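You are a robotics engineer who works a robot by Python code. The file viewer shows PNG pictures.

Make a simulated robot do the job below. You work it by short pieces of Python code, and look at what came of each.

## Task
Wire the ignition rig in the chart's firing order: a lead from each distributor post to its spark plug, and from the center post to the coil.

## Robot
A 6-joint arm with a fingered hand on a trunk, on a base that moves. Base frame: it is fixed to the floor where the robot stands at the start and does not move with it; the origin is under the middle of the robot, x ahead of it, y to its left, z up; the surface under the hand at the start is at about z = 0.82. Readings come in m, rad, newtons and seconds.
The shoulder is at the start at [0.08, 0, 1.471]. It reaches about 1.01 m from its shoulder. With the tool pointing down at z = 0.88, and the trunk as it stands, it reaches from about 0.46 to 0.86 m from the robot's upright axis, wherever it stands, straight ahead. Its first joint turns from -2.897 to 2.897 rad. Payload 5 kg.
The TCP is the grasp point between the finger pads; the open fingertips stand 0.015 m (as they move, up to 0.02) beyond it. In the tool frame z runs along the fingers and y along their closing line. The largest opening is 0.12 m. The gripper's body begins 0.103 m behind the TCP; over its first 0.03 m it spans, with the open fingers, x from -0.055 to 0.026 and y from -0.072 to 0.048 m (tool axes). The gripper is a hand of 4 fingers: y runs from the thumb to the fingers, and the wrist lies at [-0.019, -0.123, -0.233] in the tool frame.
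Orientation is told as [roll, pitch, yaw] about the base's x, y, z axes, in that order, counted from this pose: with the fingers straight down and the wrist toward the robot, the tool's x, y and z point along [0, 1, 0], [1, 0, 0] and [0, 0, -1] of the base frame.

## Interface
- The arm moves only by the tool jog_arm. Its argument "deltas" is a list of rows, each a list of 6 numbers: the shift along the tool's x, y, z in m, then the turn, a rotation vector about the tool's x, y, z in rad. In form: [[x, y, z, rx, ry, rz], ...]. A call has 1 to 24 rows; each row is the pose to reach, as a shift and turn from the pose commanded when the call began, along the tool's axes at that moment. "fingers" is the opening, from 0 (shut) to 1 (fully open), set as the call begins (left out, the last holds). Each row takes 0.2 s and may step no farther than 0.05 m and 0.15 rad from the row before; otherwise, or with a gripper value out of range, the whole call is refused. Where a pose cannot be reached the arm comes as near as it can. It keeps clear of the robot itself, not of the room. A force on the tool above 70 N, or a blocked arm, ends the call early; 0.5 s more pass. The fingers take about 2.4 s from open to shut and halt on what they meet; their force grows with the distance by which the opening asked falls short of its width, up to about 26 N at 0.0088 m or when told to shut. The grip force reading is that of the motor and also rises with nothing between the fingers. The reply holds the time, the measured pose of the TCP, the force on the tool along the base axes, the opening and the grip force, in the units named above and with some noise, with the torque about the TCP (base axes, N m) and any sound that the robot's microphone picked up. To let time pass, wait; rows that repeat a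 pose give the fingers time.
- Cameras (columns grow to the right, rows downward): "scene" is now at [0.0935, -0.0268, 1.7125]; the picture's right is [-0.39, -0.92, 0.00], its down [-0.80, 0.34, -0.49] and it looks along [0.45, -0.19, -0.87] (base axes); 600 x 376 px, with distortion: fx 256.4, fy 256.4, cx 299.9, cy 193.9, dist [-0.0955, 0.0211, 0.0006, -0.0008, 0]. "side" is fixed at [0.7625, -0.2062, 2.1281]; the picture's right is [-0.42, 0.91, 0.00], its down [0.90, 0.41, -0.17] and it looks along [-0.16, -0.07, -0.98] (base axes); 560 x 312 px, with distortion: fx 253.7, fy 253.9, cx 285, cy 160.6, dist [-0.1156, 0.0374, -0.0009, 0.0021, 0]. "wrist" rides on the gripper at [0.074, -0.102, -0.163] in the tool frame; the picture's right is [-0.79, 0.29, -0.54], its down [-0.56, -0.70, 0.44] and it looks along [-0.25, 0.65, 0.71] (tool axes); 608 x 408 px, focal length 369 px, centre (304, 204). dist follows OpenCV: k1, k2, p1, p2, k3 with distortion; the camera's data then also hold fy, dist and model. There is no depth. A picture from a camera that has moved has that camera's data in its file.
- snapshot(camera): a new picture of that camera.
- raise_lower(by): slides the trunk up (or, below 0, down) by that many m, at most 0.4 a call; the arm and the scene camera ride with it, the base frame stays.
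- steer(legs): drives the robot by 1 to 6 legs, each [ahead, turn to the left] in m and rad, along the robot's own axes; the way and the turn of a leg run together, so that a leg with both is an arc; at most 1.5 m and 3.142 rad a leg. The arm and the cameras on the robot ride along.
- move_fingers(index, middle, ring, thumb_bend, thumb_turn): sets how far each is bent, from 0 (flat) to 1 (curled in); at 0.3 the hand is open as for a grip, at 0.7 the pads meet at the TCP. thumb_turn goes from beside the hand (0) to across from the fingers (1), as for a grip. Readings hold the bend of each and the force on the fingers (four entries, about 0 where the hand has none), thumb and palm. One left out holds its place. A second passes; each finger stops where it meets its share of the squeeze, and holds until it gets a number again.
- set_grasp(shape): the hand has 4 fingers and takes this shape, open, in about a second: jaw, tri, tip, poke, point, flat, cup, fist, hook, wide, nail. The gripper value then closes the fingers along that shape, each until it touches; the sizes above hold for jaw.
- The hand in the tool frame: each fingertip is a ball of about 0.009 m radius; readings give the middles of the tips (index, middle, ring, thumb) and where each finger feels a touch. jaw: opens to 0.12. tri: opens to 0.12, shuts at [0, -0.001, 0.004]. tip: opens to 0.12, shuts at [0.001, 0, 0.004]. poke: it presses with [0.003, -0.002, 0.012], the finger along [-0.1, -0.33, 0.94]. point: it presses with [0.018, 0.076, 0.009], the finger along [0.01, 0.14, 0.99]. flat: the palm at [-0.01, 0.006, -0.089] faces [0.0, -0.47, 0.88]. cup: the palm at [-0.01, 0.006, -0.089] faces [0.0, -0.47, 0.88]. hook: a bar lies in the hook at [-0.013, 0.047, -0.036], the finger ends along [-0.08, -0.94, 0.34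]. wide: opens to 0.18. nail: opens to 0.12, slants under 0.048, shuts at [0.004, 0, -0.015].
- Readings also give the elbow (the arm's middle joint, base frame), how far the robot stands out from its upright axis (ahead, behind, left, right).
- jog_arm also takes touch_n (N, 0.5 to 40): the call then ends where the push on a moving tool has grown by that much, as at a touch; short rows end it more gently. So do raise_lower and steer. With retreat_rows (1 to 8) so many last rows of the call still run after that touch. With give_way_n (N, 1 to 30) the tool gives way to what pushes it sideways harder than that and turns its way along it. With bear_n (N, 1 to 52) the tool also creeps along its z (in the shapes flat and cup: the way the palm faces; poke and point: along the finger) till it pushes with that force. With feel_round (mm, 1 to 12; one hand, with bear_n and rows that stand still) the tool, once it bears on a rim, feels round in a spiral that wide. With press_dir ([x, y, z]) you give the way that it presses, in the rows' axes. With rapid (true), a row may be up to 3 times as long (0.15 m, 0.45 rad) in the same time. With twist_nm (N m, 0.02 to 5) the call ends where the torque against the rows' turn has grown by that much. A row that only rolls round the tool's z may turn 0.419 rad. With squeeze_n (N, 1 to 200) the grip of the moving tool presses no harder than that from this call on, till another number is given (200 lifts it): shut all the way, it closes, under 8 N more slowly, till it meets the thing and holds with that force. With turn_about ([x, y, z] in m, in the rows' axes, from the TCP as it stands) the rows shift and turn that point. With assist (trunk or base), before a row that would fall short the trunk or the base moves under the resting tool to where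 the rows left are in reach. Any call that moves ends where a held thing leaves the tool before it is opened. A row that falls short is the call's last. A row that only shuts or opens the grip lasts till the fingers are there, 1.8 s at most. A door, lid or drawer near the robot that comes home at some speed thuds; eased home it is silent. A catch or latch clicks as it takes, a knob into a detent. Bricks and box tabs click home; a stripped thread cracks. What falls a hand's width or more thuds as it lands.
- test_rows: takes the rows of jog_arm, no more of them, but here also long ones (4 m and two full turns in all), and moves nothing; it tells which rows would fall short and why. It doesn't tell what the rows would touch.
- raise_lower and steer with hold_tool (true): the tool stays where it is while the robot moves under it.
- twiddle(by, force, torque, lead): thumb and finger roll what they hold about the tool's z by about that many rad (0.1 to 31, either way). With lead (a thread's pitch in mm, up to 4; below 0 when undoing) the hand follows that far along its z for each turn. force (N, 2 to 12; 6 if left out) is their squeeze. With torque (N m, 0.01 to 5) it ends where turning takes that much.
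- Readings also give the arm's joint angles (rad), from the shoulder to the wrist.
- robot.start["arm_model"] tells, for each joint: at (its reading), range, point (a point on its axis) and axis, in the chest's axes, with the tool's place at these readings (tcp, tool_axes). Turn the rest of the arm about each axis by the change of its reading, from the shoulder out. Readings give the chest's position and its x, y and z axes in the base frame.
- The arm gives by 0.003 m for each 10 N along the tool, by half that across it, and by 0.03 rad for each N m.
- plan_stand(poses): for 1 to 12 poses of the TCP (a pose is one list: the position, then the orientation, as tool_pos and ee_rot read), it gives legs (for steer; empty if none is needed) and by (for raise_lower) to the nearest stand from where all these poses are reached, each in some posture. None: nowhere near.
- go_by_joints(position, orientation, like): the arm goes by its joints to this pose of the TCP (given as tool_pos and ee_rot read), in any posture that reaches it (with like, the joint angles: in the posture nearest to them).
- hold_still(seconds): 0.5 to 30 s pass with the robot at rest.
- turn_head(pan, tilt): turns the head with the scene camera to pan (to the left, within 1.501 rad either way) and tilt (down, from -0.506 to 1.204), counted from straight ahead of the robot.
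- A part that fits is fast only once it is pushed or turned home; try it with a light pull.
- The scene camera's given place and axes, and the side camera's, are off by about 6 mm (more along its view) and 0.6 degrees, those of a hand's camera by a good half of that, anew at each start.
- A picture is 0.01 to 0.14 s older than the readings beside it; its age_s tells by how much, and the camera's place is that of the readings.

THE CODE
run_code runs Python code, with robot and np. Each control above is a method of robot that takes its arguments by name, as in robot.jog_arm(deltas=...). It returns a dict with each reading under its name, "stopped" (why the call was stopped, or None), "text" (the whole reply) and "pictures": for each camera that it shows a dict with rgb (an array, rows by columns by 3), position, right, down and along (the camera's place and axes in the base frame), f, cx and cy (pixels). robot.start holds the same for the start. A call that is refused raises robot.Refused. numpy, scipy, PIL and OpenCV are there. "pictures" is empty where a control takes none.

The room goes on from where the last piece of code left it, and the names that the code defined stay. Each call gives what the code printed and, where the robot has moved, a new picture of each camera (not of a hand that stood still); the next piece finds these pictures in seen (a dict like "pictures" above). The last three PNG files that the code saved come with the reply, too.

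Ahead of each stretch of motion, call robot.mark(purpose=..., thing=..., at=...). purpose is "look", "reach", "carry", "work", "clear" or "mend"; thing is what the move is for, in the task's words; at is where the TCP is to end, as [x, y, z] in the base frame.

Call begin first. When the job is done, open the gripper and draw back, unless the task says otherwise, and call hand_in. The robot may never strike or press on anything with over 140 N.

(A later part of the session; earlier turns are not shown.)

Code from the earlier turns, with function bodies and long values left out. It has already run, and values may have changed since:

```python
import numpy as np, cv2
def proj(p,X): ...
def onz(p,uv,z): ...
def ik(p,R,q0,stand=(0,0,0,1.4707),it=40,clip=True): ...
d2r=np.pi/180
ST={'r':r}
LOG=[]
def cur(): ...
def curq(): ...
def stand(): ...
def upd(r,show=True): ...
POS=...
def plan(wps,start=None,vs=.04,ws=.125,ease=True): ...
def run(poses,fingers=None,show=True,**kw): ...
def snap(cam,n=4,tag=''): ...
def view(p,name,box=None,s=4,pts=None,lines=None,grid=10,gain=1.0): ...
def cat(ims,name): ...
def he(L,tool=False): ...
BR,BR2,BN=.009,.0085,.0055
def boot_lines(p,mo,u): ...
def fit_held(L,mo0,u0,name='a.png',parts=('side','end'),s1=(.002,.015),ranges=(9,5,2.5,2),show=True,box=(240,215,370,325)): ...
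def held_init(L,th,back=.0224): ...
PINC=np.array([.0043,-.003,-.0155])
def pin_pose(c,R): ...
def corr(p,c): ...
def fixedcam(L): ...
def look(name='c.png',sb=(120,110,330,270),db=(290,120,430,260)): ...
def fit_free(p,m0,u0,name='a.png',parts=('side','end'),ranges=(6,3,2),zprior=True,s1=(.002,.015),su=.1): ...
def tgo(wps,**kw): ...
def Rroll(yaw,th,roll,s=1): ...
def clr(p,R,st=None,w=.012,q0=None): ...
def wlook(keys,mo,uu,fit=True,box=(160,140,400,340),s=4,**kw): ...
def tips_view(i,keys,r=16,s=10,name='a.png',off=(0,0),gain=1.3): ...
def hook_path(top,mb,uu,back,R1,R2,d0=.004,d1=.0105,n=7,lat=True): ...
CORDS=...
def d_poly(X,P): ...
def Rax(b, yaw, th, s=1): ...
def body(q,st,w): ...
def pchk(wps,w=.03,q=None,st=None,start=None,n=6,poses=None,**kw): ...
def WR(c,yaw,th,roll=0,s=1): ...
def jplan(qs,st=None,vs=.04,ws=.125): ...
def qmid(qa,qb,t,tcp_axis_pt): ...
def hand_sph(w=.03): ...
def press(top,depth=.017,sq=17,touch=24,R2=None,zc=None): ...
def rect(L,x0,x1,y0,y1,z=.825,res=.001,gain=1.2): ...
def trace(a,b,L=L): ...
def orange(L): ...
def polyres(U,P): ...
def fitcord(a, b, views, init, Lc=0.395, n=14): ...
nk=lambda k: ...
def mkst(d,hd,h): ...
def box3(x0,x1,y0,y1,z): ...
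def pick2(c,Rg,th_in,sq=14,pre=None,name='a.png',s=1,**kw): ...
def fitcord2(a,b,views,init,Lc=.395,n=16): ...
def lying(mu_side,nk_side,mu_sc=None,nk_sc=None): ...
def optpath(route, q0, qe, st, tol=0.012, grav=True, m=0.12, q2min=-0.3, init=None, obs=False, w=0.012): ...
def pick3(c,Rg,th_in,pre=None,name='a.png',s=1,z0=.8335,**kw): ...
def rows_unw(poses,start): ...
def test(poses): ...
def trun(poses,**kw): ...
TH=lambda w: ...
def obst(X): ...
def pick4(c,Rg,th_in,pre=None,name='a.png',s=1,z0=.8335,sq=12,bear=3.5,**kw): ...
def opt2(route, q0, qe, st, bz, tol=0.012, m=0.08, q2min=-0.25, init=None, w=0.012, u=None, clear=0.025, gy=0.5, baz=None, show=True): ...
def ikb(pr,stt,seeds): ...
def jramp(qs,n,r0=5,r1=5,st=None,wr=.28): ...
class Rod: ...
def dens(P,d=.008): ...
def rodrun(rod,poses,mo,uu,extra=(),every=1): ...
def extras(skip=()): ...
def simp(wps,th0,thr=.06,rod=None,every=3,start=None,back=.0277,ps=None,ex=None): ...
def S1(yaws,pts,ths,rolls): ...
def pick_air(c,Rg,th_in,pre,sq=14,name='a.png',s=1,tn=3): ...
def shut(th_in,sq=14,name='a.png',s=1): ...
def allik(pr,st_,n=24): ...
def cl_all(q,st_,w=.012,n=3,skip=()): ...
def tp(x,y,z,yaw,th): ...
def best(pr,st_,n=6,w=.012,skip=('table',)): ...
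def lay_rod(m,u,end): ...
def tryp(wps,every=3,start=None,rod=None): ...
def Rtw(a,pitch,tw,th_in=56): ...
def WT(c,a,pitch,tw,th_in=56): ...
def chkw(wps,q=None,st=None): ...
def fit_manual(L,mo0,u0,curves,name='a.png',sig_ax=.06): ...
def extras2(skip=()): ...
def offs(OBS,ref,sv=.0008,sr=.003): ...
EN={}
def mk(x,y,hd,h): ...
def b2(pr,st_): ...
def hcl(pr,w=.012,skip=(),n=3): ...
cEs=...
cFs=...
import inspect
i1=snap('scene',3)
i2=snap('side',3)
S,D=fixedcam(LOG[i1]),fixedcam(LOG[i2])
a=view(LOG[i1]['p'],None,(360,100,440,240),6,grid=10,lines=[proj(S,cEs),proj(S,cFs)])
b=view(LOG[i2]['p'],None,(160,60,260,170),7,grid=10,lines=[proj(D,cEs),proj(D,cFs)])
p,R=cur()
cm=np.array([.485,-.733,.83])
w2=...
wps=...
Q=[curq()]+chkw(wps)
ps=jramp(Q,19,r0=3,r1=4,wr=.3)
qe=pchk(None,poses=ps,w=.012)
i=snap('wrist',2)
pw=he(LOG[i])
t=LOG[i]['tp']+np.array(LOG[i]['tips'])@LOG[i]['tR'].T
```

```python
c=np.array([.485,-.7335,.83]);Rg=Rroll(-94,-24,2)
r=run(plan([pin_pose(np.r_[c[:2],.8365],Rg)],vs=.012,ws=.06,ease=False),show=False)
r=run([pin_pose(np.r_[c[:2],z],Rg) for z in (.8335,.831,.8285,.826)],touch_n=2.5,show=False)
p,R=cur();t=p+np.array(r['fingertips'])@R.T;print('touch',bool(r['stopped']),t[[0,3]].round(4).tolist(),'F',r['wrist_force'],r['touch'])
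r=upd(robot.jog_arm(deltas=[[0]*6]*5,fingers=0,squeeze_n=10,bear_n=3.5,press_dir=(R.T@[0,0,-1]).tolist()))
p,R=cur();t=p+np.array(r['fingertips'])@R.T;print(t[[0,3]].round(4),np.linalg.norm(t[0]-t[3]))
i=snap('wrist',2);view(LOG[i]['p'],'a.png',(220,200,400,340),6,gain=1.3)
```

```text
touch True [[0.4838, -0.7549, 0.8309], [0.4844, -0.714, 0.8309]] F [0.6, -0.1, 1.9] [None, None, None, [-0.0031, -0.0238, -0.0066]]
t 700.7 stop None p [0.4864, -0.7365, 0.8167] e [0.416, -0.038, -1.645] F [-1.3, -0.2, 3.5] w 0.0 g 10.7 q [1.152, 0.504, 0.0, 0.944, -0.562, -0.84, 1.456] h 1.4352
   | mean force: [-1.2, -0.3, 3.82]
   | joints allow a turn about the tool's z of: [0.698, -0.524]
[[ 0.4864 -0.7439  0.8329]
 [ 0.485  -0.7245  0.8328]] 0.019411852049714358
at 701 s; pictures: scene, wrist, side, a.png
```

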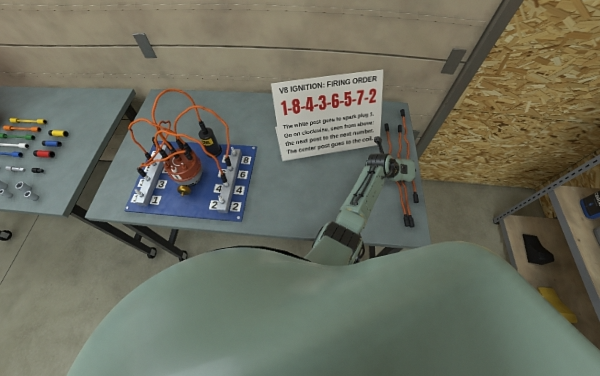

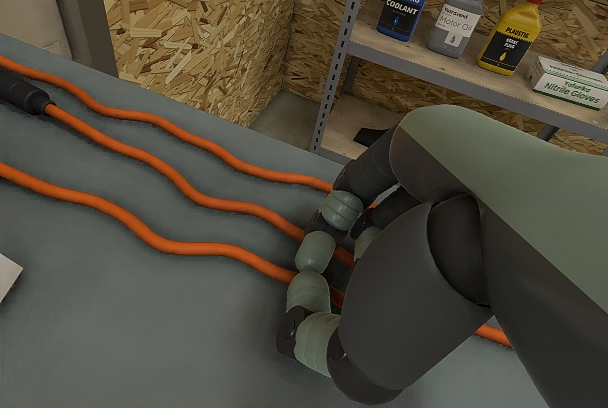

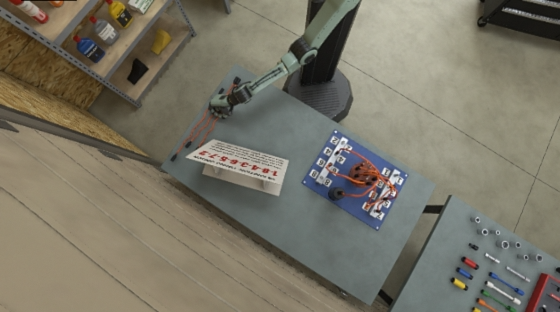

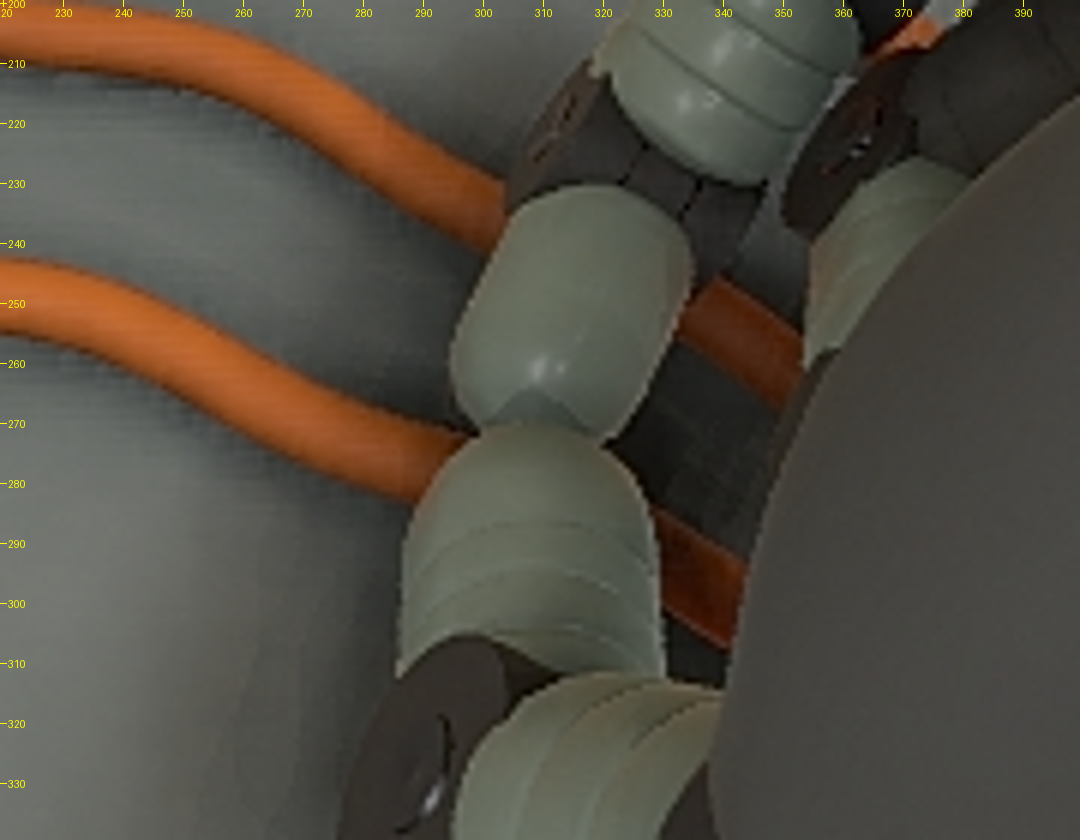

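```python
p,R=cur();dv=np.array([-.9975,.07,0])
robot.mark(purpose='work',thing='spare lead for plug 8',at=(p+dv*.15).tolist())
ps=[(p+dv*s,R) for s in (.005,.015,.03,.045,.055)]
print(test([(p+dv*.15,R)]))
r=run(ps,bear_n=2.5,press_dir=(R.T@[0,0,-1]).tolist())
j1,j2=look('c.png',(350,100,450,250),(160,55,270,170))
```

```text
every row is in reach
t 702.1 stop None p [0.4327, -0.7329, 0.8167] e [0.42, -0.036, -1.644] F [0.4, 1.2, 3.0] w 0.0 g 10.2 q [1.203, 0.353, 0.0, 1.185, -0.487, -0.892, 1.335] h 1.4352
   | joints allow a turn about the tool's z of: [1.222, -0.698]
at 702 s; pictures: scene, wrist, side, c.png
```

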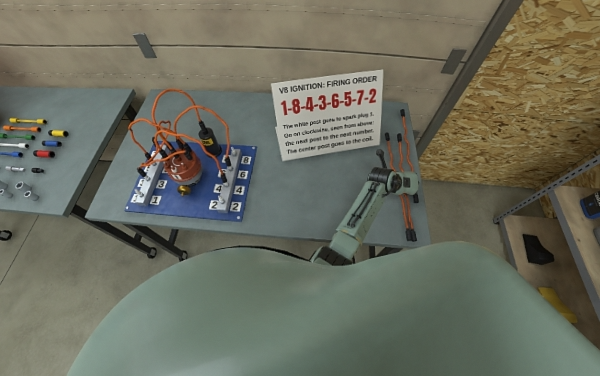

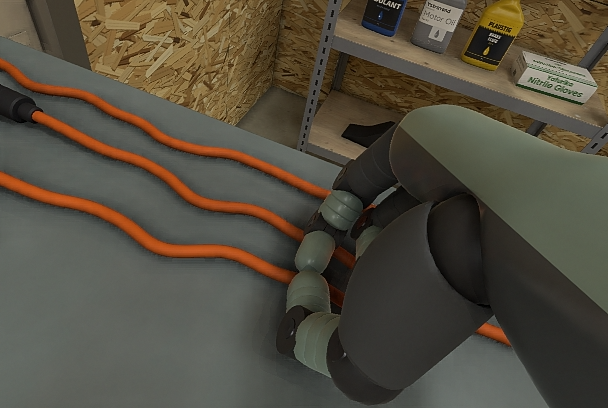

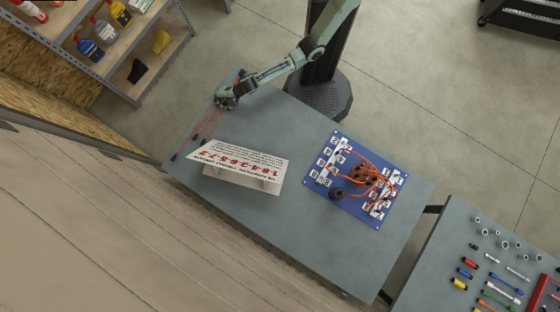

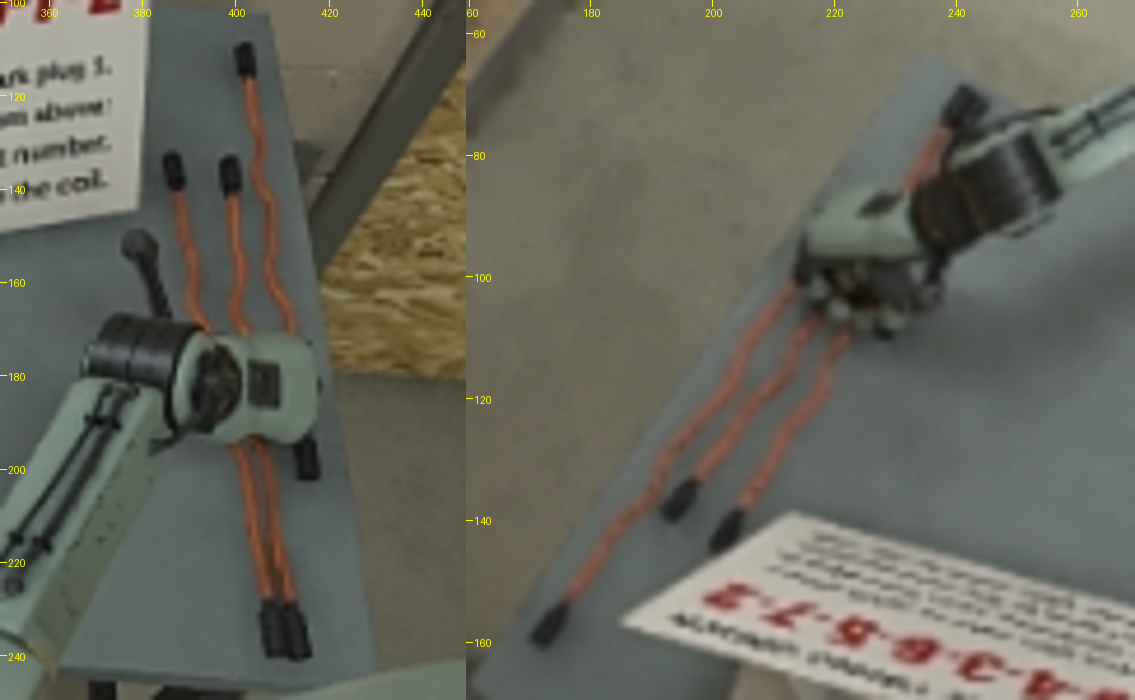

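```python
S,D=fixedcam(LOG[j1]),fixedcam(LOG[j2])
def sc(px,box,H=700,x0=0): 
    s=H/(box[3]-box[1]);return (box[0]+(px[0]-x0)/s-.5,box[1]+px[1]/s-.5)
sb=(350,100,450,250);db=(160,55,270,170)
for n_,a_,b_ in [('Efar',(172,154),(178,191)),('Ffar',(231,156),(232,194)),('Gfar',(244,43),(247,77)),('Enear',(275,657),(270,605)),('Fnear',(299,659),(290,605))]:
    print(n_,onz(S,sc(a_,sb),.829).round(4),onz(S,sc(b_,sb),.829).round(4))
print(onz(D,sc((668,518),db,x0=466),.829),onz(D,sc((718,548),db,x0=466),.829))
st0=stand()
for y in (-.74,-.795):
  for x in (.62,.59,.56,.53):
    for h in (1.435,1.33):
        st_=(*st0[:3],h);o=[]
        for th in (-32,):
            pr=WR([x,y,.831],-96,th,1);q,e=ik(*pr,curq(),st_);o.append((q.round(2).tolist(),round(e,4),cl_all(q,st_,.012,1,skip=('table',))))
        print(x,y,h,o)
```

```text
Efar [ 0.6774 -0.7394  0.829 ] [ 0.6329 -0.735   0.829 ]
Ffar [ 0.6734 -0.796   0.829 ] [ 0.6278 -0.7854  0.829 ]
Gfar [ 0.8218 -0.8476  0.829 ] [ 0.7748 -0.8383  0.829 ]
Enear [ 0.1903 -0.7137  0.829 ] [ 0.2311 -0.7197  0.829 ]
Fnear [ 0.1876 -0.7318  0.829 ] [ 0.2302 -0.7354  0.829 ]
[ 0.6623 -0.7931  0.829 ] [ 0.6675 -0.7392  0.829 ]
0.62 -0.74 1.435 [([1.07, 0.91, 0.19, -0.76, -0.44, 1.86], np.float64(0.0981), [('chart', (5, 25))])]
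0.62 -0.74 1.33 [([1.07, 0.87, 0.53, -0.64, -0.76, 1.7], np.float64(0.0), [('chart', (-5, 3))])]
0.59 -0.74 1.435 [([1.09, 1.09, 0.03, -1.21, -0.31, 2.37], np.float64(0.0314), [('chart', (31, 3))])]
0.59 -0.74 1.33 [([1.09, 0.73, 0.81, -0.55, -0.86, 1.57], np.float64(0.0), [('chart', (16, 3))])]
0.56 -0.74 1.435 [([1.11, 0.82, 0.29, -0.88, -0.52, 1.98], np.float64(0.0), [('chart', (44, 3))])]
0.56 -0.74 1.33 [([1.11, 0.63, 0.99, -0.5, -0.92, 1.49], np.float64(0.0), [('chart', (44, 3))])]
0.53 -0.74 1.435 [([1.14, 0.62, 0.69, -0.65, -0.64, 1.7], np.float64(0.0), [('chart', (73, 3))])]
0.53 -0.74 1.33 [([1.14, 0.55, 1.14, -0.46, -0.96, 1.43], np.float64(0.0), [('chart', (73, 3))])]
0.62 -0.795 1.435 [([1.14, 0.92, 0.19, -0.55, -0.37, 1.6], np.float64(0.1319), [('chart', (25, 19))])]
0.62 -0.795 1.33 [([1.14, 1.0, 0.27, -0.63, -0.59, 1.68], np.float64(0.0477), [('chart', (33, 21))])]
0.59 -0.795 1.435 [([1.16, 0.91, 0.19, -0.64, -0.36, 1.68], np.float64(0.1076), [('chart', (41, 3))])]
0.59 -0.795 1.33 [([1.16, 0.89, 0.49, -0.58, -0.69, 1.6], np.float64(0.0), [('chart', (53, 21))])]
0.56 -0.795 1.435 [([1.19, 0.95, 0.18, -0.69, -0.34, 1.75], np.float64(0.1837), [('chart', (64, 3))])]
0.56 -0.795 1.33 [([1.19, 0.74, 0.78, -0.49, -0.8, 1.47], np.float64(0.0), [('chart', (70, 3))])]
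0.53 -0.795 1.435 [([1.21, 0.98, 0.03, -1.1, -0.32, 2.16], np.float64(0.0074), [('chart', (93, 3))])]
0.53 -0.795 1.33 [([1.21, 0.65, 0.96, -0.43, -0.86, 1.38], np.float64(0.0), [('chart', (92, 3))])]
at 702 s; pictures: none, as the robot has not moved
```

```python
p,R=cur();dv=np.array([-.99,.12,0])
robot.mark(purpose='work',thing='spare lead for plug 8',at=(p+dv*.082).tolist())
ps=[(p+dv*s,R) for s in (.006,.02,.038,.056,.072,.082)]
r=run(ps,bear_n=2.5,press_dir=(R.T@[0,0,-1]).tolist())
j1,j2=look('c.png',(350,110,450,270),(160,45,270,170))
```

```text
t 703.7 stop None p [0.3517, -0.723, 0.8167] e [0.42, -0.036, -1.644] F [2.1, -0.6, 3.5] w 0.0 g 10.2 q [1.292, 0.164, 0.0, 1.454, -0.398, -0.925, 1.19] h 1.4352
   | joints allow a turn about the tool's z of: [2.269, -2.793]
at 704 s; pictures: scene, wrist, side, c.png
```

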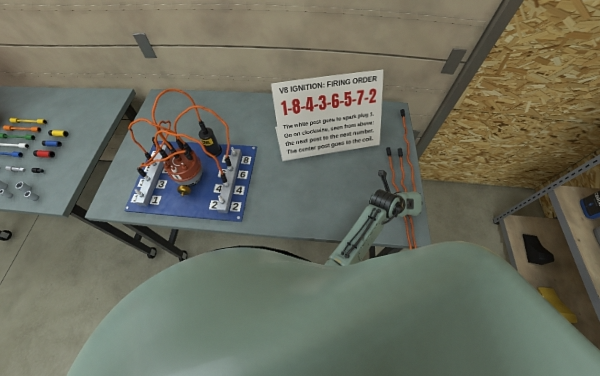

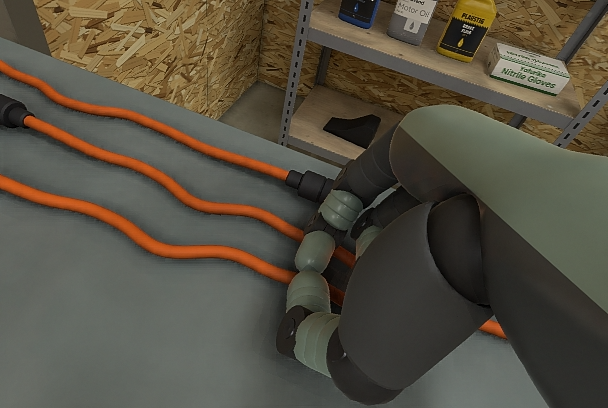

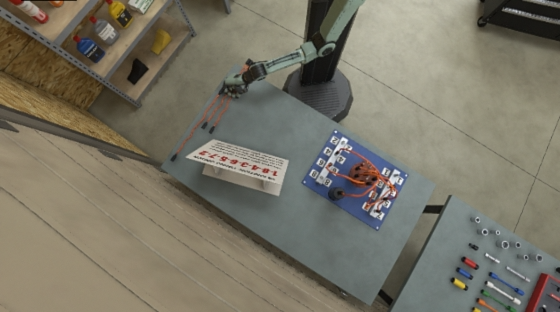

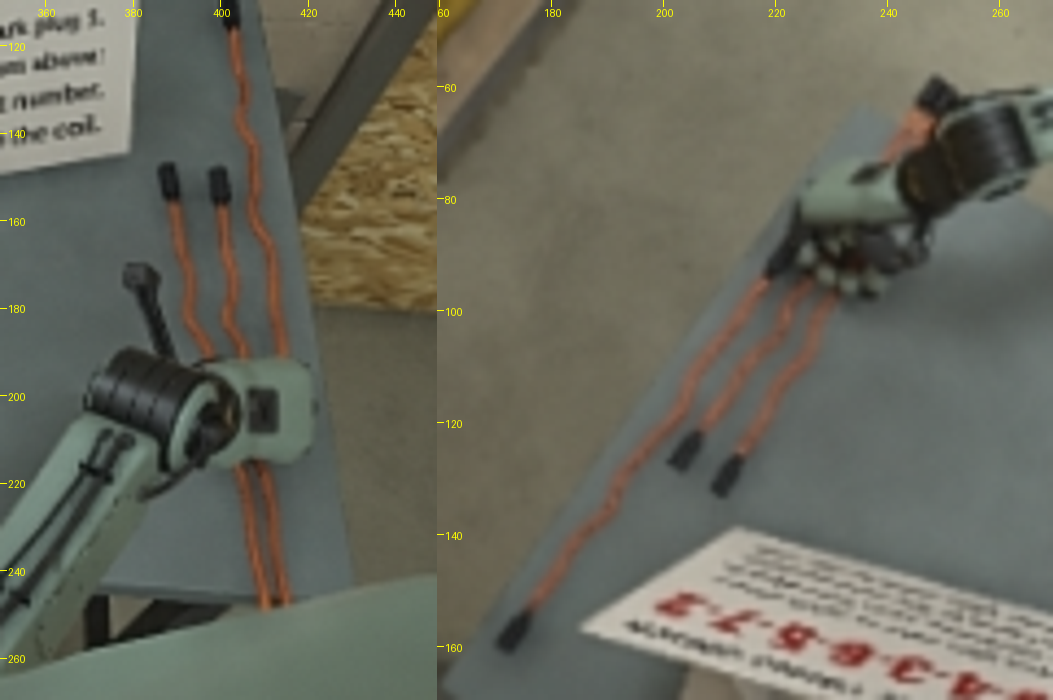

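```python
S,D=fixedcam(LOG[j1]),fixedcam(LOG[j2])
sb=(350,110,450,270);db=(160,45,270,170)
mE,uE=lying(sc((719,494),db,x0=437),sc((739,455),db,x0=437),sc((167,164),sb),sc((173,202),sb))
mF,uF=lying(sc((674,467),db,x0=437),sc((700,433),db,x0=437),sc((218,168),sb),sc((222,206),sb))
cE=mE-.026*uE;azE=np.arctan2(uE[1],uE[0])/d2r;print(cE)
print(np.round(CORDS['I'],3) if 'I' in CORDS else CORDS.keys())
d8=np.array(POS['d8'])
for h in (1.435,1.41,1.39,1.36):
    st_=(*st0[:3],h);print('h',h)
    pr=WR(np.r_[cE[:2],.831],azE-90,-32,1);q,e=ik(*pr,curq(),st_);print(q.round(2),round(e,4),cl_all(q,st_,.012,1,skip=('table',)))
    wps=[WT([.53,-.66,.86],10,-4,0,58),WT([.485,-.48,.87],42,-4,3,58),WT([.47,-.28,.89],64,-4,10,58),WT([.455,-.205,.95],70,0,36,58),WT([.43,-.125,1.025],73,22,60,58),WT([.41,-.02,1.07],75,47,71,58),WT([.41,.08,1.075],73,66,77,58),WT(d8+[-.002,-.004,.042],72,74,78,58)]
    chkw(wps,q,st_)
```

```text
[ 0.5938 -0.7261  0.829 ] az -3 len 0.044
[ 0.5877 -0.7774  0.829 ] az -10 len 0.043
[ 0.5678 -0.7249  0.829 ]
[[ 0.489  0.121  1.009]
 [ 0.491  0.116  1.035]
 [ 0.491  0.11   1.061]
 [ 0.488  0.098  1.084]
 [ 0.483  0.078  1.102]
 [ 0.474  0.055  1.11 ]
 [ 0.464  0.03   1.11 ]
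 [ 0.458  0.004  1.107]
 [ 0.453 -0.021  1.099]
 [ 0.448 -0.042  1.084]
 [ 0.439 -0.054  1.062]
 [ 0.434 -0.067  1.038]
 [ 0.431 -0.076  1.013]
 [ 0.428 -0.077  0.986]
 [ 0.428 -0.077  0.959]
 [ 0.43  -0.076  0.932]]
h 1.435
[ 1.1   0.76  0.41 -0.77 -0.53  1.83] 0.0 [('chart', (36, 19))]
[ 1.12  0.39  1.14 -0.23 -0.68  1.18] 0.0 yaw -80 gy 0.00 [('table', (25, 22)), ('chart', (69, 24)), ('chartback', (106, 24))]
[ 1.04  0.11  1.55  0.29 -0.79  0.47] 0.0 yaw -48 gy 0.05 [('table', (37, 22)), ('chart', (81, 24)), ('chartback', (109, 1))]
[ 0.73 -0.04  1.73  0.35 -0.73  0.34] 0.0 yaw -27 gy 0.17 [('table', (59, 25)), ('chart', (71, 0)), ('chartback', (77, 1))]
[ 0.49 -0.17  1.83  0.03 -0.28  0.42] 0.0 yaw -20 gy 0.59 [('table', (103, 3)), ('p4', (103, 3)), ('board', (106, 3))]
[ 0.23 -0.2   1.97 -0.72 -0.25  0.63] 0.0 yaw 16 gy 0.80 [('cI', (38, 24)), ('p4', (56, 19)), ('p6', (84, 24))]
[-0.05 -0.08  2.07 -0.59 -0.58  0.01] 0.0 yaw 50 gy 0.64 [('cI', (26, 23)), ('d7', (65, 24)), ('cD', (86, 24))]
[-0.26  0.14  1.93 -0.68 -0.87 -0.23] 0.0 yaw 59 gy 0.40 [('cI', (51, 22)), ('dc', (59, 24)), ('cB', (63, 24))]
[-0.25  0.26  1.66 -0.72 -0.83 -0.26] 0.0 yaw 60 gy 0.27 [('d4', (14, 24)), ('cI', (16, 24)), ('cD', (18, 25))]
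h 1.41
[ 1.1   0.68  0.65 -0.62 -0.65  1.65] 0.0 [('chart', (36, 19))]
[ 1.12  0.39  1.22 -0.21 -0.76  1.15] 0.0 yaw -80 gy 0.00 [('table', (25, 22)), ('chart', (69, 24)), ('chartback', (106, 24))]
[ 1.04  0.11  1.62  0.27 -0.86  0.49] 0.0 yaw -48 gy 0.05 [('table', (37, 22)), ('chart', (81, 24)), ('chartback', (109, 1))]
[ 0.73 -0.03  1.8   0.32 -0.8   0.38] 0.0 yaw -27 gy 0.17 [('table', (59, 25)), ('chart', (71, 0)), ('chartback', (77, 1))]
[ 0.49 -0.17  1.9   0.02 -0.36  0.43] 0.0 yaw -20 gy 0.59 [('table', (103, 3)), ('p4', (103, 3)), ('board', (106, 3))]
[ 0.23 -0.19  2.04 -0.56 -0.31  0.47] 0.0 yaw 16 gy 0.80 [('cI', (38, 24)), ('p4', (56, 19)), ('p6', (84, 24))]
[-0.05 -0.06  2.13 -0.53 -0.64 -0.06] 0.0 yaw 50 gy 0.64 [('cI', (26, 23)), ('d7', (65, 24)), ('cD', (86, 24))]
[-0.26  0.17  1.97 -0.65 -0.93 -0.29] 0.0 yaw 59 gy 0.40 [('cI', (51, 22)), ('dc', (59, 24)), ('cB', (63, 24))]
[-0.25  0.28  1.72 -0.68 -0.88 -0.32] 0.0 yaw 60 gy 0.27 [('d4', (14, 24)), ('cI', (16, 24)), ('cD', (18, 25))]
h 1.39
[ 1.1   0.65  0.77 -0.56 -0.72  1.57] 0.0 [('chart', (36, 19))]
[ 1.12  0.38  1.29 -0.2  -0.82  1.14] 0.0 yaw -80 gy 0.00 [('table', (25, 22)), ('chart', (69, 24)), ('chartback', (106, 24))]
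[ 1.04  0.11  1.68  0.26 -0.91  0.51] 0.0 yaw -48 gy 0.05 [('table', (37, 22)), ('chart', (81, 24)), ('chartback', (109, 1))]
[ 0.73 -0.03  1.85  0.31 -0.85  0.4 ] 0.0 yaw -27 gy 0.17 [('table', (59, 25)), ('chart', (71, 0)), ('chartback', (77, 1))]
[ 0.49 -0.16  1.95  0.02 -0.42  0.43] 0.0 yaw -20 gy 0.59 [('table', (103, 3)), ('p4', (103, 3)), ('board', (106, 3))]
[ 0.23 -0.18  2.09 -0.48 -0.37  0.38] 0.0 yaw 16 gy 0.80 [('cI', (38, 24)), ('p4', (56, 19)), ('p6', (84, 24))]
[-0.05 -0.04  2.17 -0.5  -0.7  -0.11] 0.0 yaw 50 gy 0.64 [('cI', (26, 23)), ('d7', (65, 24)), ('cD', (86, 24))]
[-0.26  0.19  2.01 -0.62 -0.97 -0.33] 0.0 yaw 59 gy 0.40 [('cI', (51, 22)), ('dc', (59, 24)), ('cB', (63, 24))]
[-0.25  0.3   1.75 -0.66 -0.92 -0.36] 0.0 yaw 60 gy 0.27 [('d4', (14, 24)), ('cI', (16, 24)), ('cD', (18, 25))]
h 1.36
[ 1.1   0.63  0.9  -0.5  -0.82  1.49] 0.0 [('chart', (36, 19))]
[ 1.12  0.38  1.37 -0.18 -0.9   1.11] 0.0 yaw -80 gy 0.00 [('table', (25, 22)), ('chart', (69, 24)), ('chartback', (106, 24))]
[ 1.04  0.12  1.75  0.25 -1.    0.54] 0.0 yaw -48 gy 0.05 [('table', (37, 22)), ('chart', (81, 24)), ('chartback', (109, 1))]
[ 0.73 -0.02  1.92  0.28 -0.94  0.44] 0.0 yaw -27 gy 0.17 [('table', (59, 25)), ('chart', (71, 0)), ('chartback', (77, 1))]
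[ 0.49 -0.15  2.03  0.02 -0.51  0.43] 0.0 yaw -20 gy 0.59 [('table', (103, 3)), ('p4', (103, 3)), ('board', (106, 3))]
[ 0.23 -0.16  2.16 -0.39 -0.45  0.28] 0.0 yaw 16 gy 0.80 [('cI', (38, 24)), ('p4', (56, 19)), ('p6', (84, 24))]
[-0.05  0.    2.23 -0.45 -0.78 -0.18] 0.0 yaw 50 gy 0.64 [('cI', (26, 23)), ('d7', (65, 24)), ('cD', (86, 24))]
[-0.26  0.23  2.05 -0.59 -1.04 -0.39] 0.0 yaw 59 gy 0.40 [('cI', (51, 22)), ('dc', (59, 24)), ('cB', (63, 24))]
[-0.25  0.33  1.81 -0.62 -0.99 -0.42] 0.0 yaw 60 gy 0.27 [('d4', (14, 24)), ('cI', (16, 24)), ('cD', (18, 25))]
at 704 s; pictures: none, as the robot has not moved
```

```python
p,R=cur();dv=np.array([-.99,.14,0]);c0=p+R@PINC;print(c0)
R1=Rroll(-94,-24,9);Rm=Rroll(-94,-24,6)
ps=[pin_pose(c0+[0,0,.0003],Rm),pin_pose(c0+[0,0,.0006],R1)]+[pin_pose(c0+[0,0,.0006]+dv*s,R1) for s in (.008,.022,.036,.046)]
robot.mark(purpose='work',thing='spare lead for plug 8',at=ps[-1][0].tolist())
r=run(ps,bear_n=2.5,press_dir=(R.T@[0,0,-1]).tolist())
print(r['touch'])
j1,j2=look('c.png',(350,110,450,270),(160,45,270,170))
```

```text
[ 0.3496 -0.7193  0.8325]
t 705.3 stop None p [0.3059, -0.7179, 0.8183] e [0.42, -0.155, -1.635] F [0.8, -0.1, 2.2] w 0.0 g 10.4 q [1.316, 0.037, 0.0, 1.562, -0.496, -0.826, 1.201] h 1.4352
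   | touch: [-, -, -, [-0.002, -0.0142, -0.0057]]
   | joints allow a turn about the tool's z of: [2.269, -0.524]
[None, None, None, [-0.002, -0.0142, -0.0057]]
at 705 s; pictures: scene, wrist, side, c.png
```

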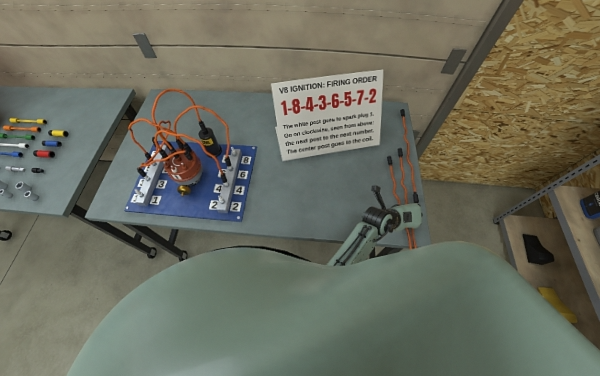

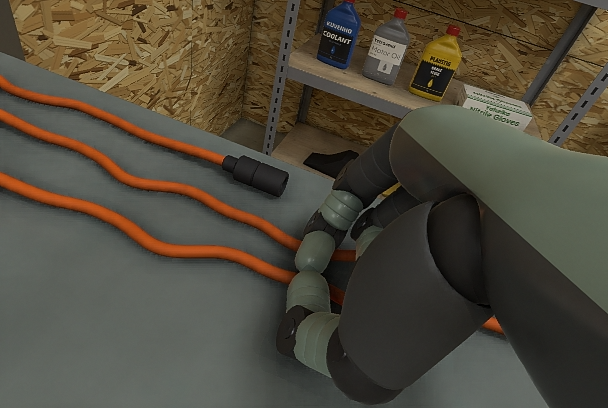

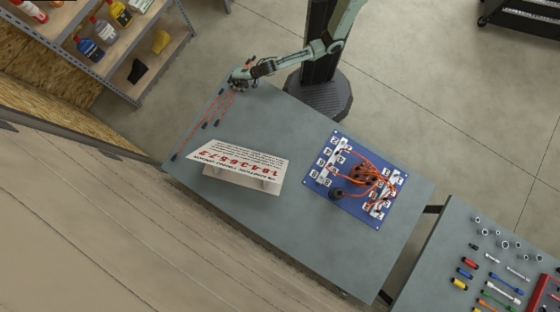

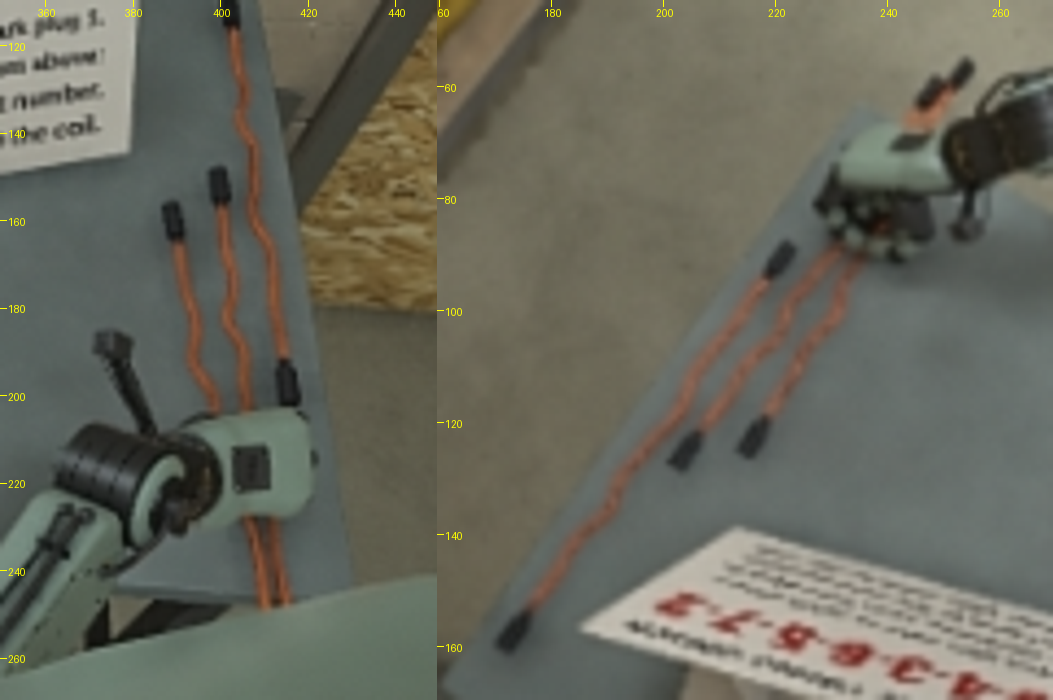

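```python
S,D=fixedcam(LOG[j1]),fixedcam(LOG[j2])
mE,uE=lying(sc((745,457),db,x0=437),sc((765,418),db,x0=437),sc((171,202),sb),sc((178,242),sb))
cE=mE-.026*uE+[0,-.002,0];azE=np.arctan2(uE[1],uE[0])/d2r;print(cE)
p,R=cur();c0=p+R@PINC
Rg=Rroll(azE-90,-32,2)
wps=[WR(c0+[.008,.002,.022],-94,-25,7),WR([.42,-.716,.875],-94,-29,4),pin_pose(np.r_[cE[:2]-[.004,0],.860],Rg)]
ps=plan(wps,vs=.03);pchk(None,poses=ps,w=.03)
robot.mark(purpose='reach',thing='boot of the lead for plug 8',at=pin_pose(cE,Rg)[0].tolist())
r=trun(ps,fingers=.25)
i=snap('wrist',2);pw=he(LOG[i])
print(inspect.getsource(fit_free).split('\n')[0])
m_,u_=fit_free(pw,mE,azE*d2r,0,'b.png') if False else (mE,uE)
view(LOG[i]['p'],'a.png',(150,150,450,380),4,grid=20,lines=boot_lines(pw,mE,uE))
```

```text
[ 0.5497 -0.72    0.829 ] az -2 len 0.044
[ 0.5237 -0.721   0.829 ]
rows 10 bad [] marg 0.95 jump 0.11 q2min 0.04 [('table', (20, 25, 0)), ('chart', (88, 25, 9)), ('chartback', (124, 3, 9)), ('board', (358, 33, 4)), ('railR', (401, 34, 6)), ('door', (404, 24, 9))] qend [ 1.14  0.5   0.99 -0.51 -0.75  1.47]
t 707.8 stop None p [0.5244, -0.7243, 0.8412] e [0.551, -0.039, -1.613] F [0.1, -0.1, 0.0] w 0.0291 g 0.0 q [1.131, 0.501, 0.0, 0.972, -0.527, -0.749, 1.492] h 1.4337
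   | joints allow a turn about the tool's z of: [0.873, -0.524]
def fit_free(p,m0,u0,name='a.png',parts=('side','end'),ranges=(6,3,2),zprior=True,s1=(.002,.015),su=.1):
at 708 s; pictures: scene, wrist, side, a.png
```

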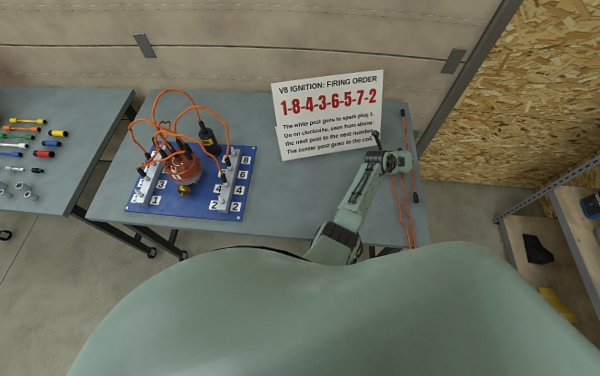

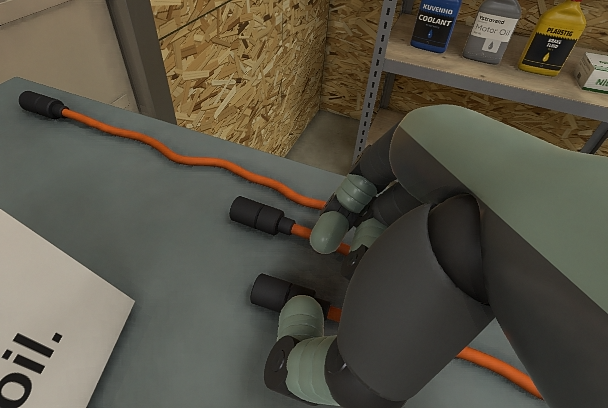

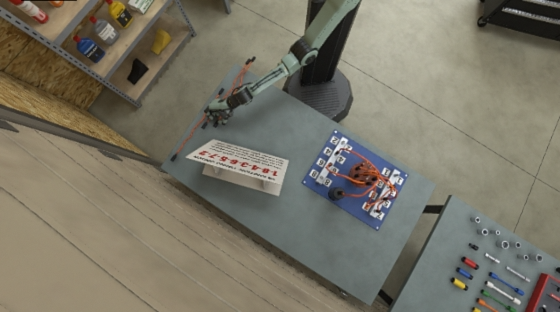

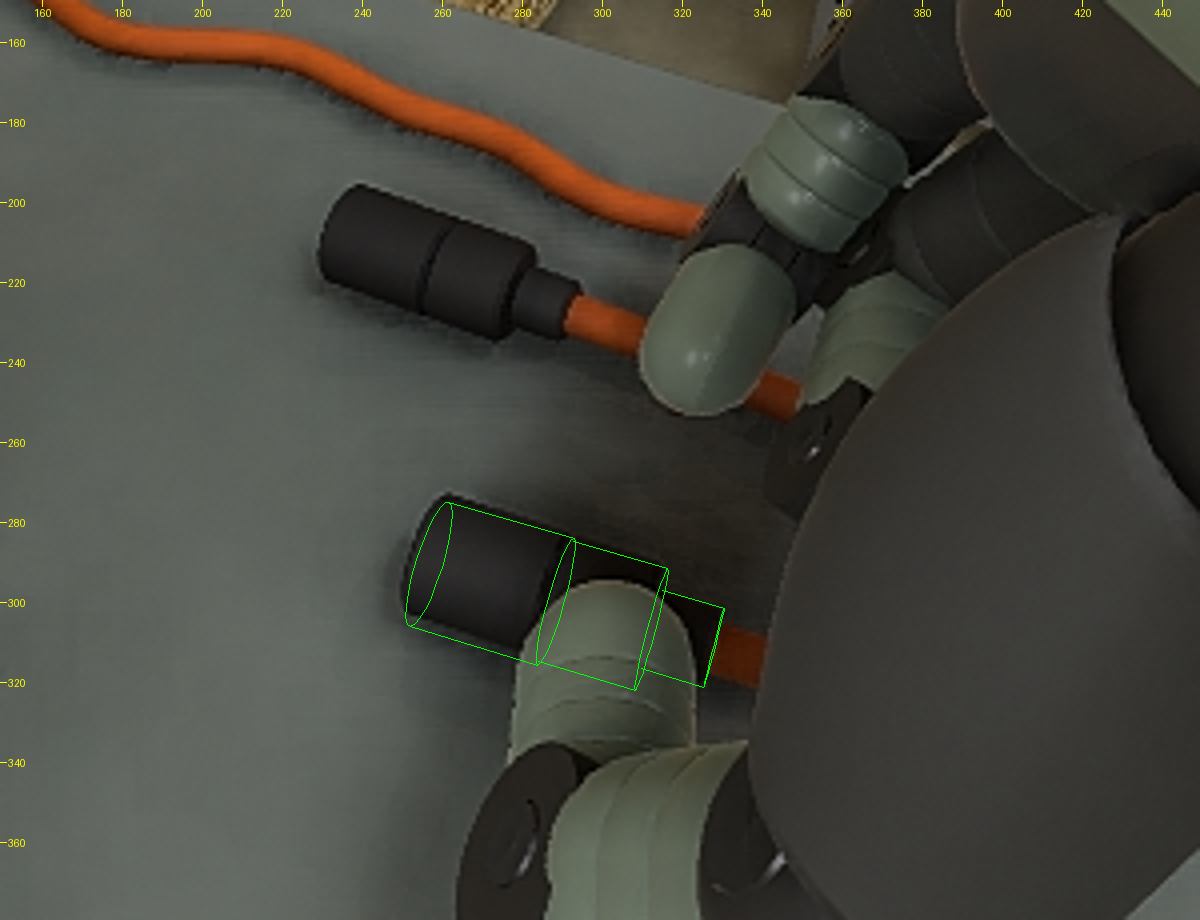

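```python
mE,uE=fit_free(pw,mE+[.0005,-.001,0],uE,'b.png')
mF,uF=fit_free(pw,mF+[.001,-.002,0],uF,'c.png',ranges=(9,5,3,2))
cE=mE-.026*uE;azE=np.arctan2(uE[1],uE[0])/d2r;print(cE,azE)
assert abs(azE+2)<6 and np.linalg.norm(cE[:2]-[.524,-.721])<.005
mo,uu=pick4(cE,Rroll(azE-90,-32,1),58,sq=14)
```

```text
mouth [ 0.5503 -0.7218  0.8287] az -6.3 pitch 3.7 (25, 25, 0.18)
mouth [ 0.5846 -0.7776  0.8287] az -11.7 pitch 3.8 (25, 25, 0.2)
[ 0.5245 -0.7189  0.8304] -6.325144955237368
Traceback (most recent call last):
  File "code380", line 5, in <module>
    mo,uu=pick4(cE,Rroll(azE-90,-32,1),58,sq=14)
          ~~~~~^^^^^^^^^^^^^^^^^^^^^^^^^^^^^^^^^
  File "code201", line 9, in pick4
    p,R=cur();t=p+np.array(r['fingertips'])@R.T;print('touch',bool(r['stopped']),t[[0,3]].round(4).tolist(),'F',r['wrist_force'],r['touch'])
                                                                                                                                 ~^^^^^^^^^
KeyError: 'touch'
at 710 s; pictures: scene, wrist, side, b.png, c.png
```

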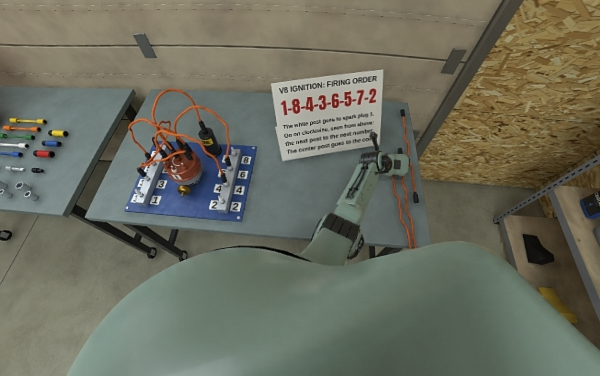

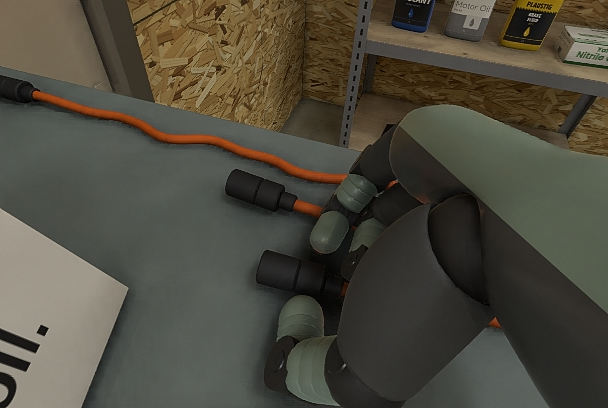

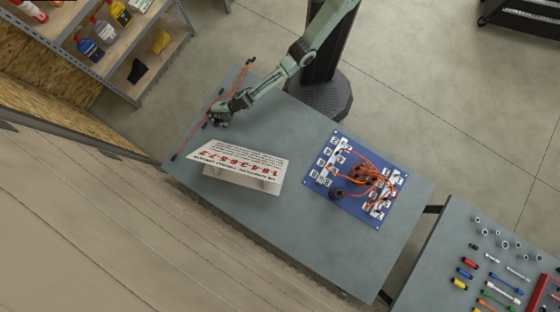

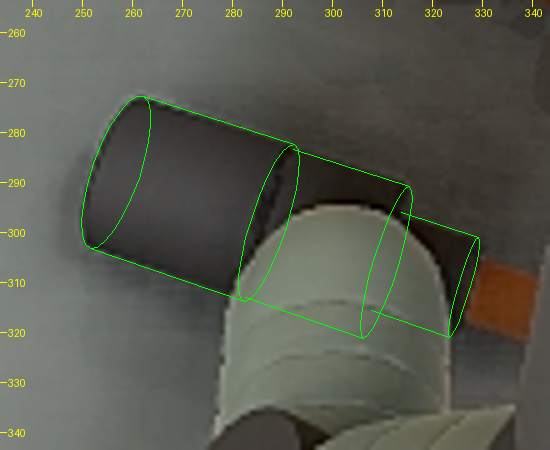

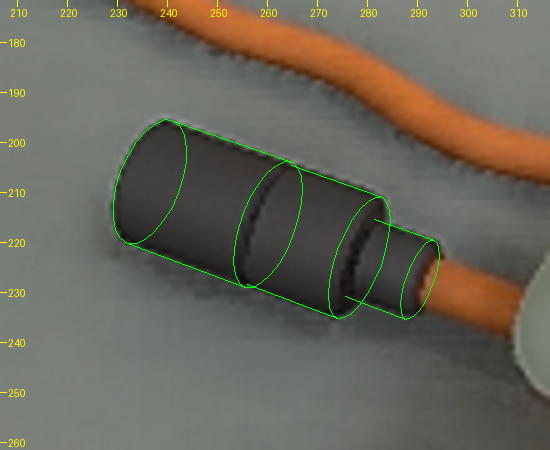

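```python
r=ST['r'];p,R=cur();t=p+np.array(r['fingertips'])@R.T;print(r['stopped'],t.round(4),r['wrist_force'],cE)
print(r['text'][:900])
exec(inspect.getsource(pick4).replace("r['touch']","r.get('touch')"))
```

```text
stopped in row 4: the force on the tool changed by as much as was asked; the commanded pose now lies on the row's line, as far along as the tool got [[ 0.5215 -0.7457  0.8335]
 [ 0.4898 -0.7139  0.8591]
 [ 0.4669 -0.7074  0.8556]
 [ 0.5257 -0.6969  0.8322]] [0.2, -0.7, 1.4] [ 0.5245 -0.7189  0.8304]
t: 709.8
tool_pos: [0.5288, -0.7229, 0.8177]
ee_rot: [0.556, -0.018, -1.679]
wrist_force: [0.2, -0.7, 1.4]
ft_torque: [-0.02, 0.04, -0.01]
gripper_width: 0.0298
grasp_force: 0.0
shape: nail
bend: [0.71, 0.93, 0.95, 0.48, 1.0]
finger forces: [0.1, 0.1, 0.0, 0.0, 0.0, 0.0]
fingertips: [[0.004, 0.0237, -0.0156], [-0.0119, -0.004, -0.0562], [-0.0336, -0.008, -0.0657], [0.0029, -0.0252, -0.0158]]
joint angles: [1.11, 0.548, 0.0, 0.826, -0.63, -0.717, 1.676]
elbow: [0.124, -0.4135, 1.1074]
joints allow a turn about the tool's z of: [0.698, -0.524]
trunk travel left (down, up): [-0.714, 0.126]
robot x, y, heading: [-0.1531, -0.3374, 0.574]
stands out: [0.431, 0.296, 0.338, 0.748]
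chest position: [-0.1558, -0.3356, 1.4337]
chest axes: [[0.8375, 0.5465, 0.0001], [-0.5465, 0.8375, 0.0], [-0.0001, 0.0, 1.0]]
head pan, tilt: [-0.62, 1.079]
stopped in row 4: the force on the tool changed by as much a
at 710 s; pictures: none, as the robot has not moved
```

```python
r=upd(robot.jog_arm(deltas=[[0]*6]*5,fingers=0,squeeze_n=14,bear_n=3.5,press_dir=(R.T@[0,0,-1]).tolist()))
p,R=cur();t=p+np.array(r['fingertips'])@R.T;print(t[[0,3]].round(4))
i=snap('wrist',1,'picked')
mo,uu,_=fit_held(LOG[i],*held_init(LOG[i],58*d2r,.026),'a.png',ranges=(10,5,2.5,2))
```

```text
t 712.4 stop None p [0.5289, -0.7227, 0.818] e [0.556, -0.02, -1.678] F [0.2, -0.3, 4.1] w 0.0087 g 14.0 q [1.11, 0.548, 0.0, 0.827, -0.632, -0.714, 1.677] h 1.4336
   | mean force: [-0.14, 0.03, 3.56]
   | touch: [[0.0042, 0.0067, -0.0126], -, -, [0.0024, -0.0105, -0.0135]]
   | joints allow a turn about the tool's z of: [0.698, -0.524]
[[ 0.5247 -0.7349  0.8331]
 [ 0.5237 -0.7047  0.8329]]
held mouth [ 0.0234 -0.0034  0.0045] u [ 0.8218 -0.053   0.5673] th 55.4 uy -3.0 back 0.0275 off [-0.003   0.0001  0.0043] (25, 25, 0.13)
at 712 s; pictures: scene, wrist, side, a.png
```

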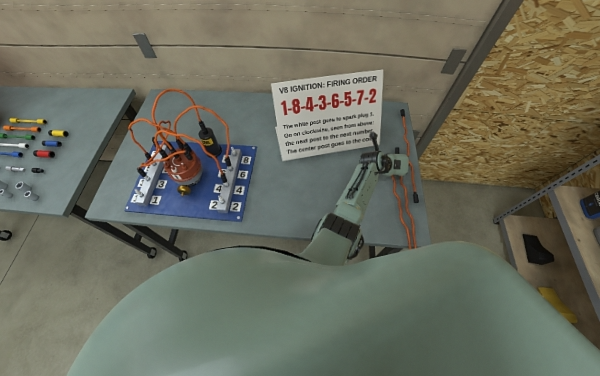

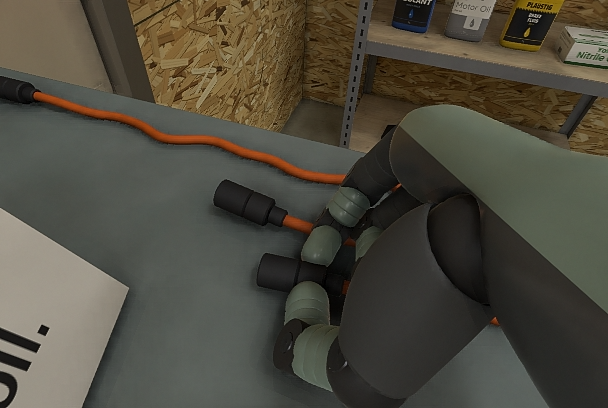

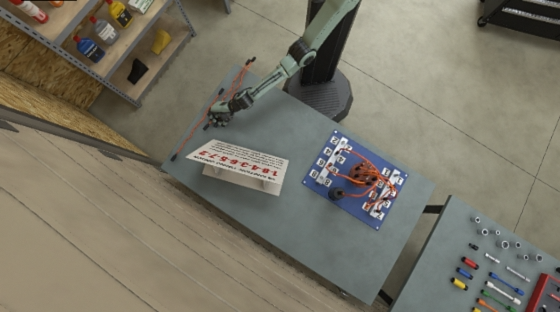

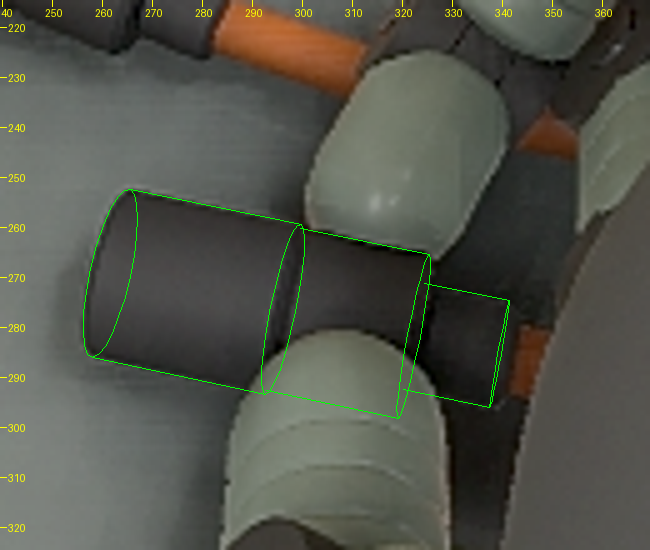

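```python
for k,L in enumerate(LOG):
    if L['tag']=='picked':
        t=np.array(L['tips']);w=L['tp']+t@L['tR'].T;print(k,round(L['t']),'dist %.4f'%np.linalg.norm(t[0]-t[3]),'z',w[[0,3],2].round(4))
print(BR,BR2,BN)
```

```text
28 51 dist 0.0292 z [0.8325 0.8311]
29 51 dist 0.0292 z [0.8325 0.8311]
43 87 dist 0.0302 z [0.8301 0.8309]
78 134 dist 0.0308 z [0.8276 0.8285]
87 152 dist 0.0380 z [0.8302 0.8318]
88 153 dist 0.0324 z [0.8309 0.8324]
147 240 dist 0.0327 z [0.8314 0.8326]
165 265 dist 0.0313 z [0.8318 0.8343]
181 310 dist 0.0326 z [0.8298 0.8311]
208 363 dist 0.0294 z [0.83   0.8297]
224 405 dist 0.0309 z [0.8281 0.8288]
235 435 dist 0.0308 z [0.8324 0.8318]
241 468 dist 0.0301 z [0.8306 0.8315]
259 513 dist 0.0297 z [0.8384 0.8401]
281 563 dist 0.0297 z [0.8302 0.8317]
296 591 dist 0.0304 z [0.8275 0.8298]
313 640 dist 0.0293 z [0.8296 0.8301]
329 678 dist 0.0293 z [0.8345 0.8397]
348 712 dist 0.0302 z [0.8331 0.8329]
0.009 0.0085 0.0055
at 712 s; pictures: none, as the robot has not moved
```

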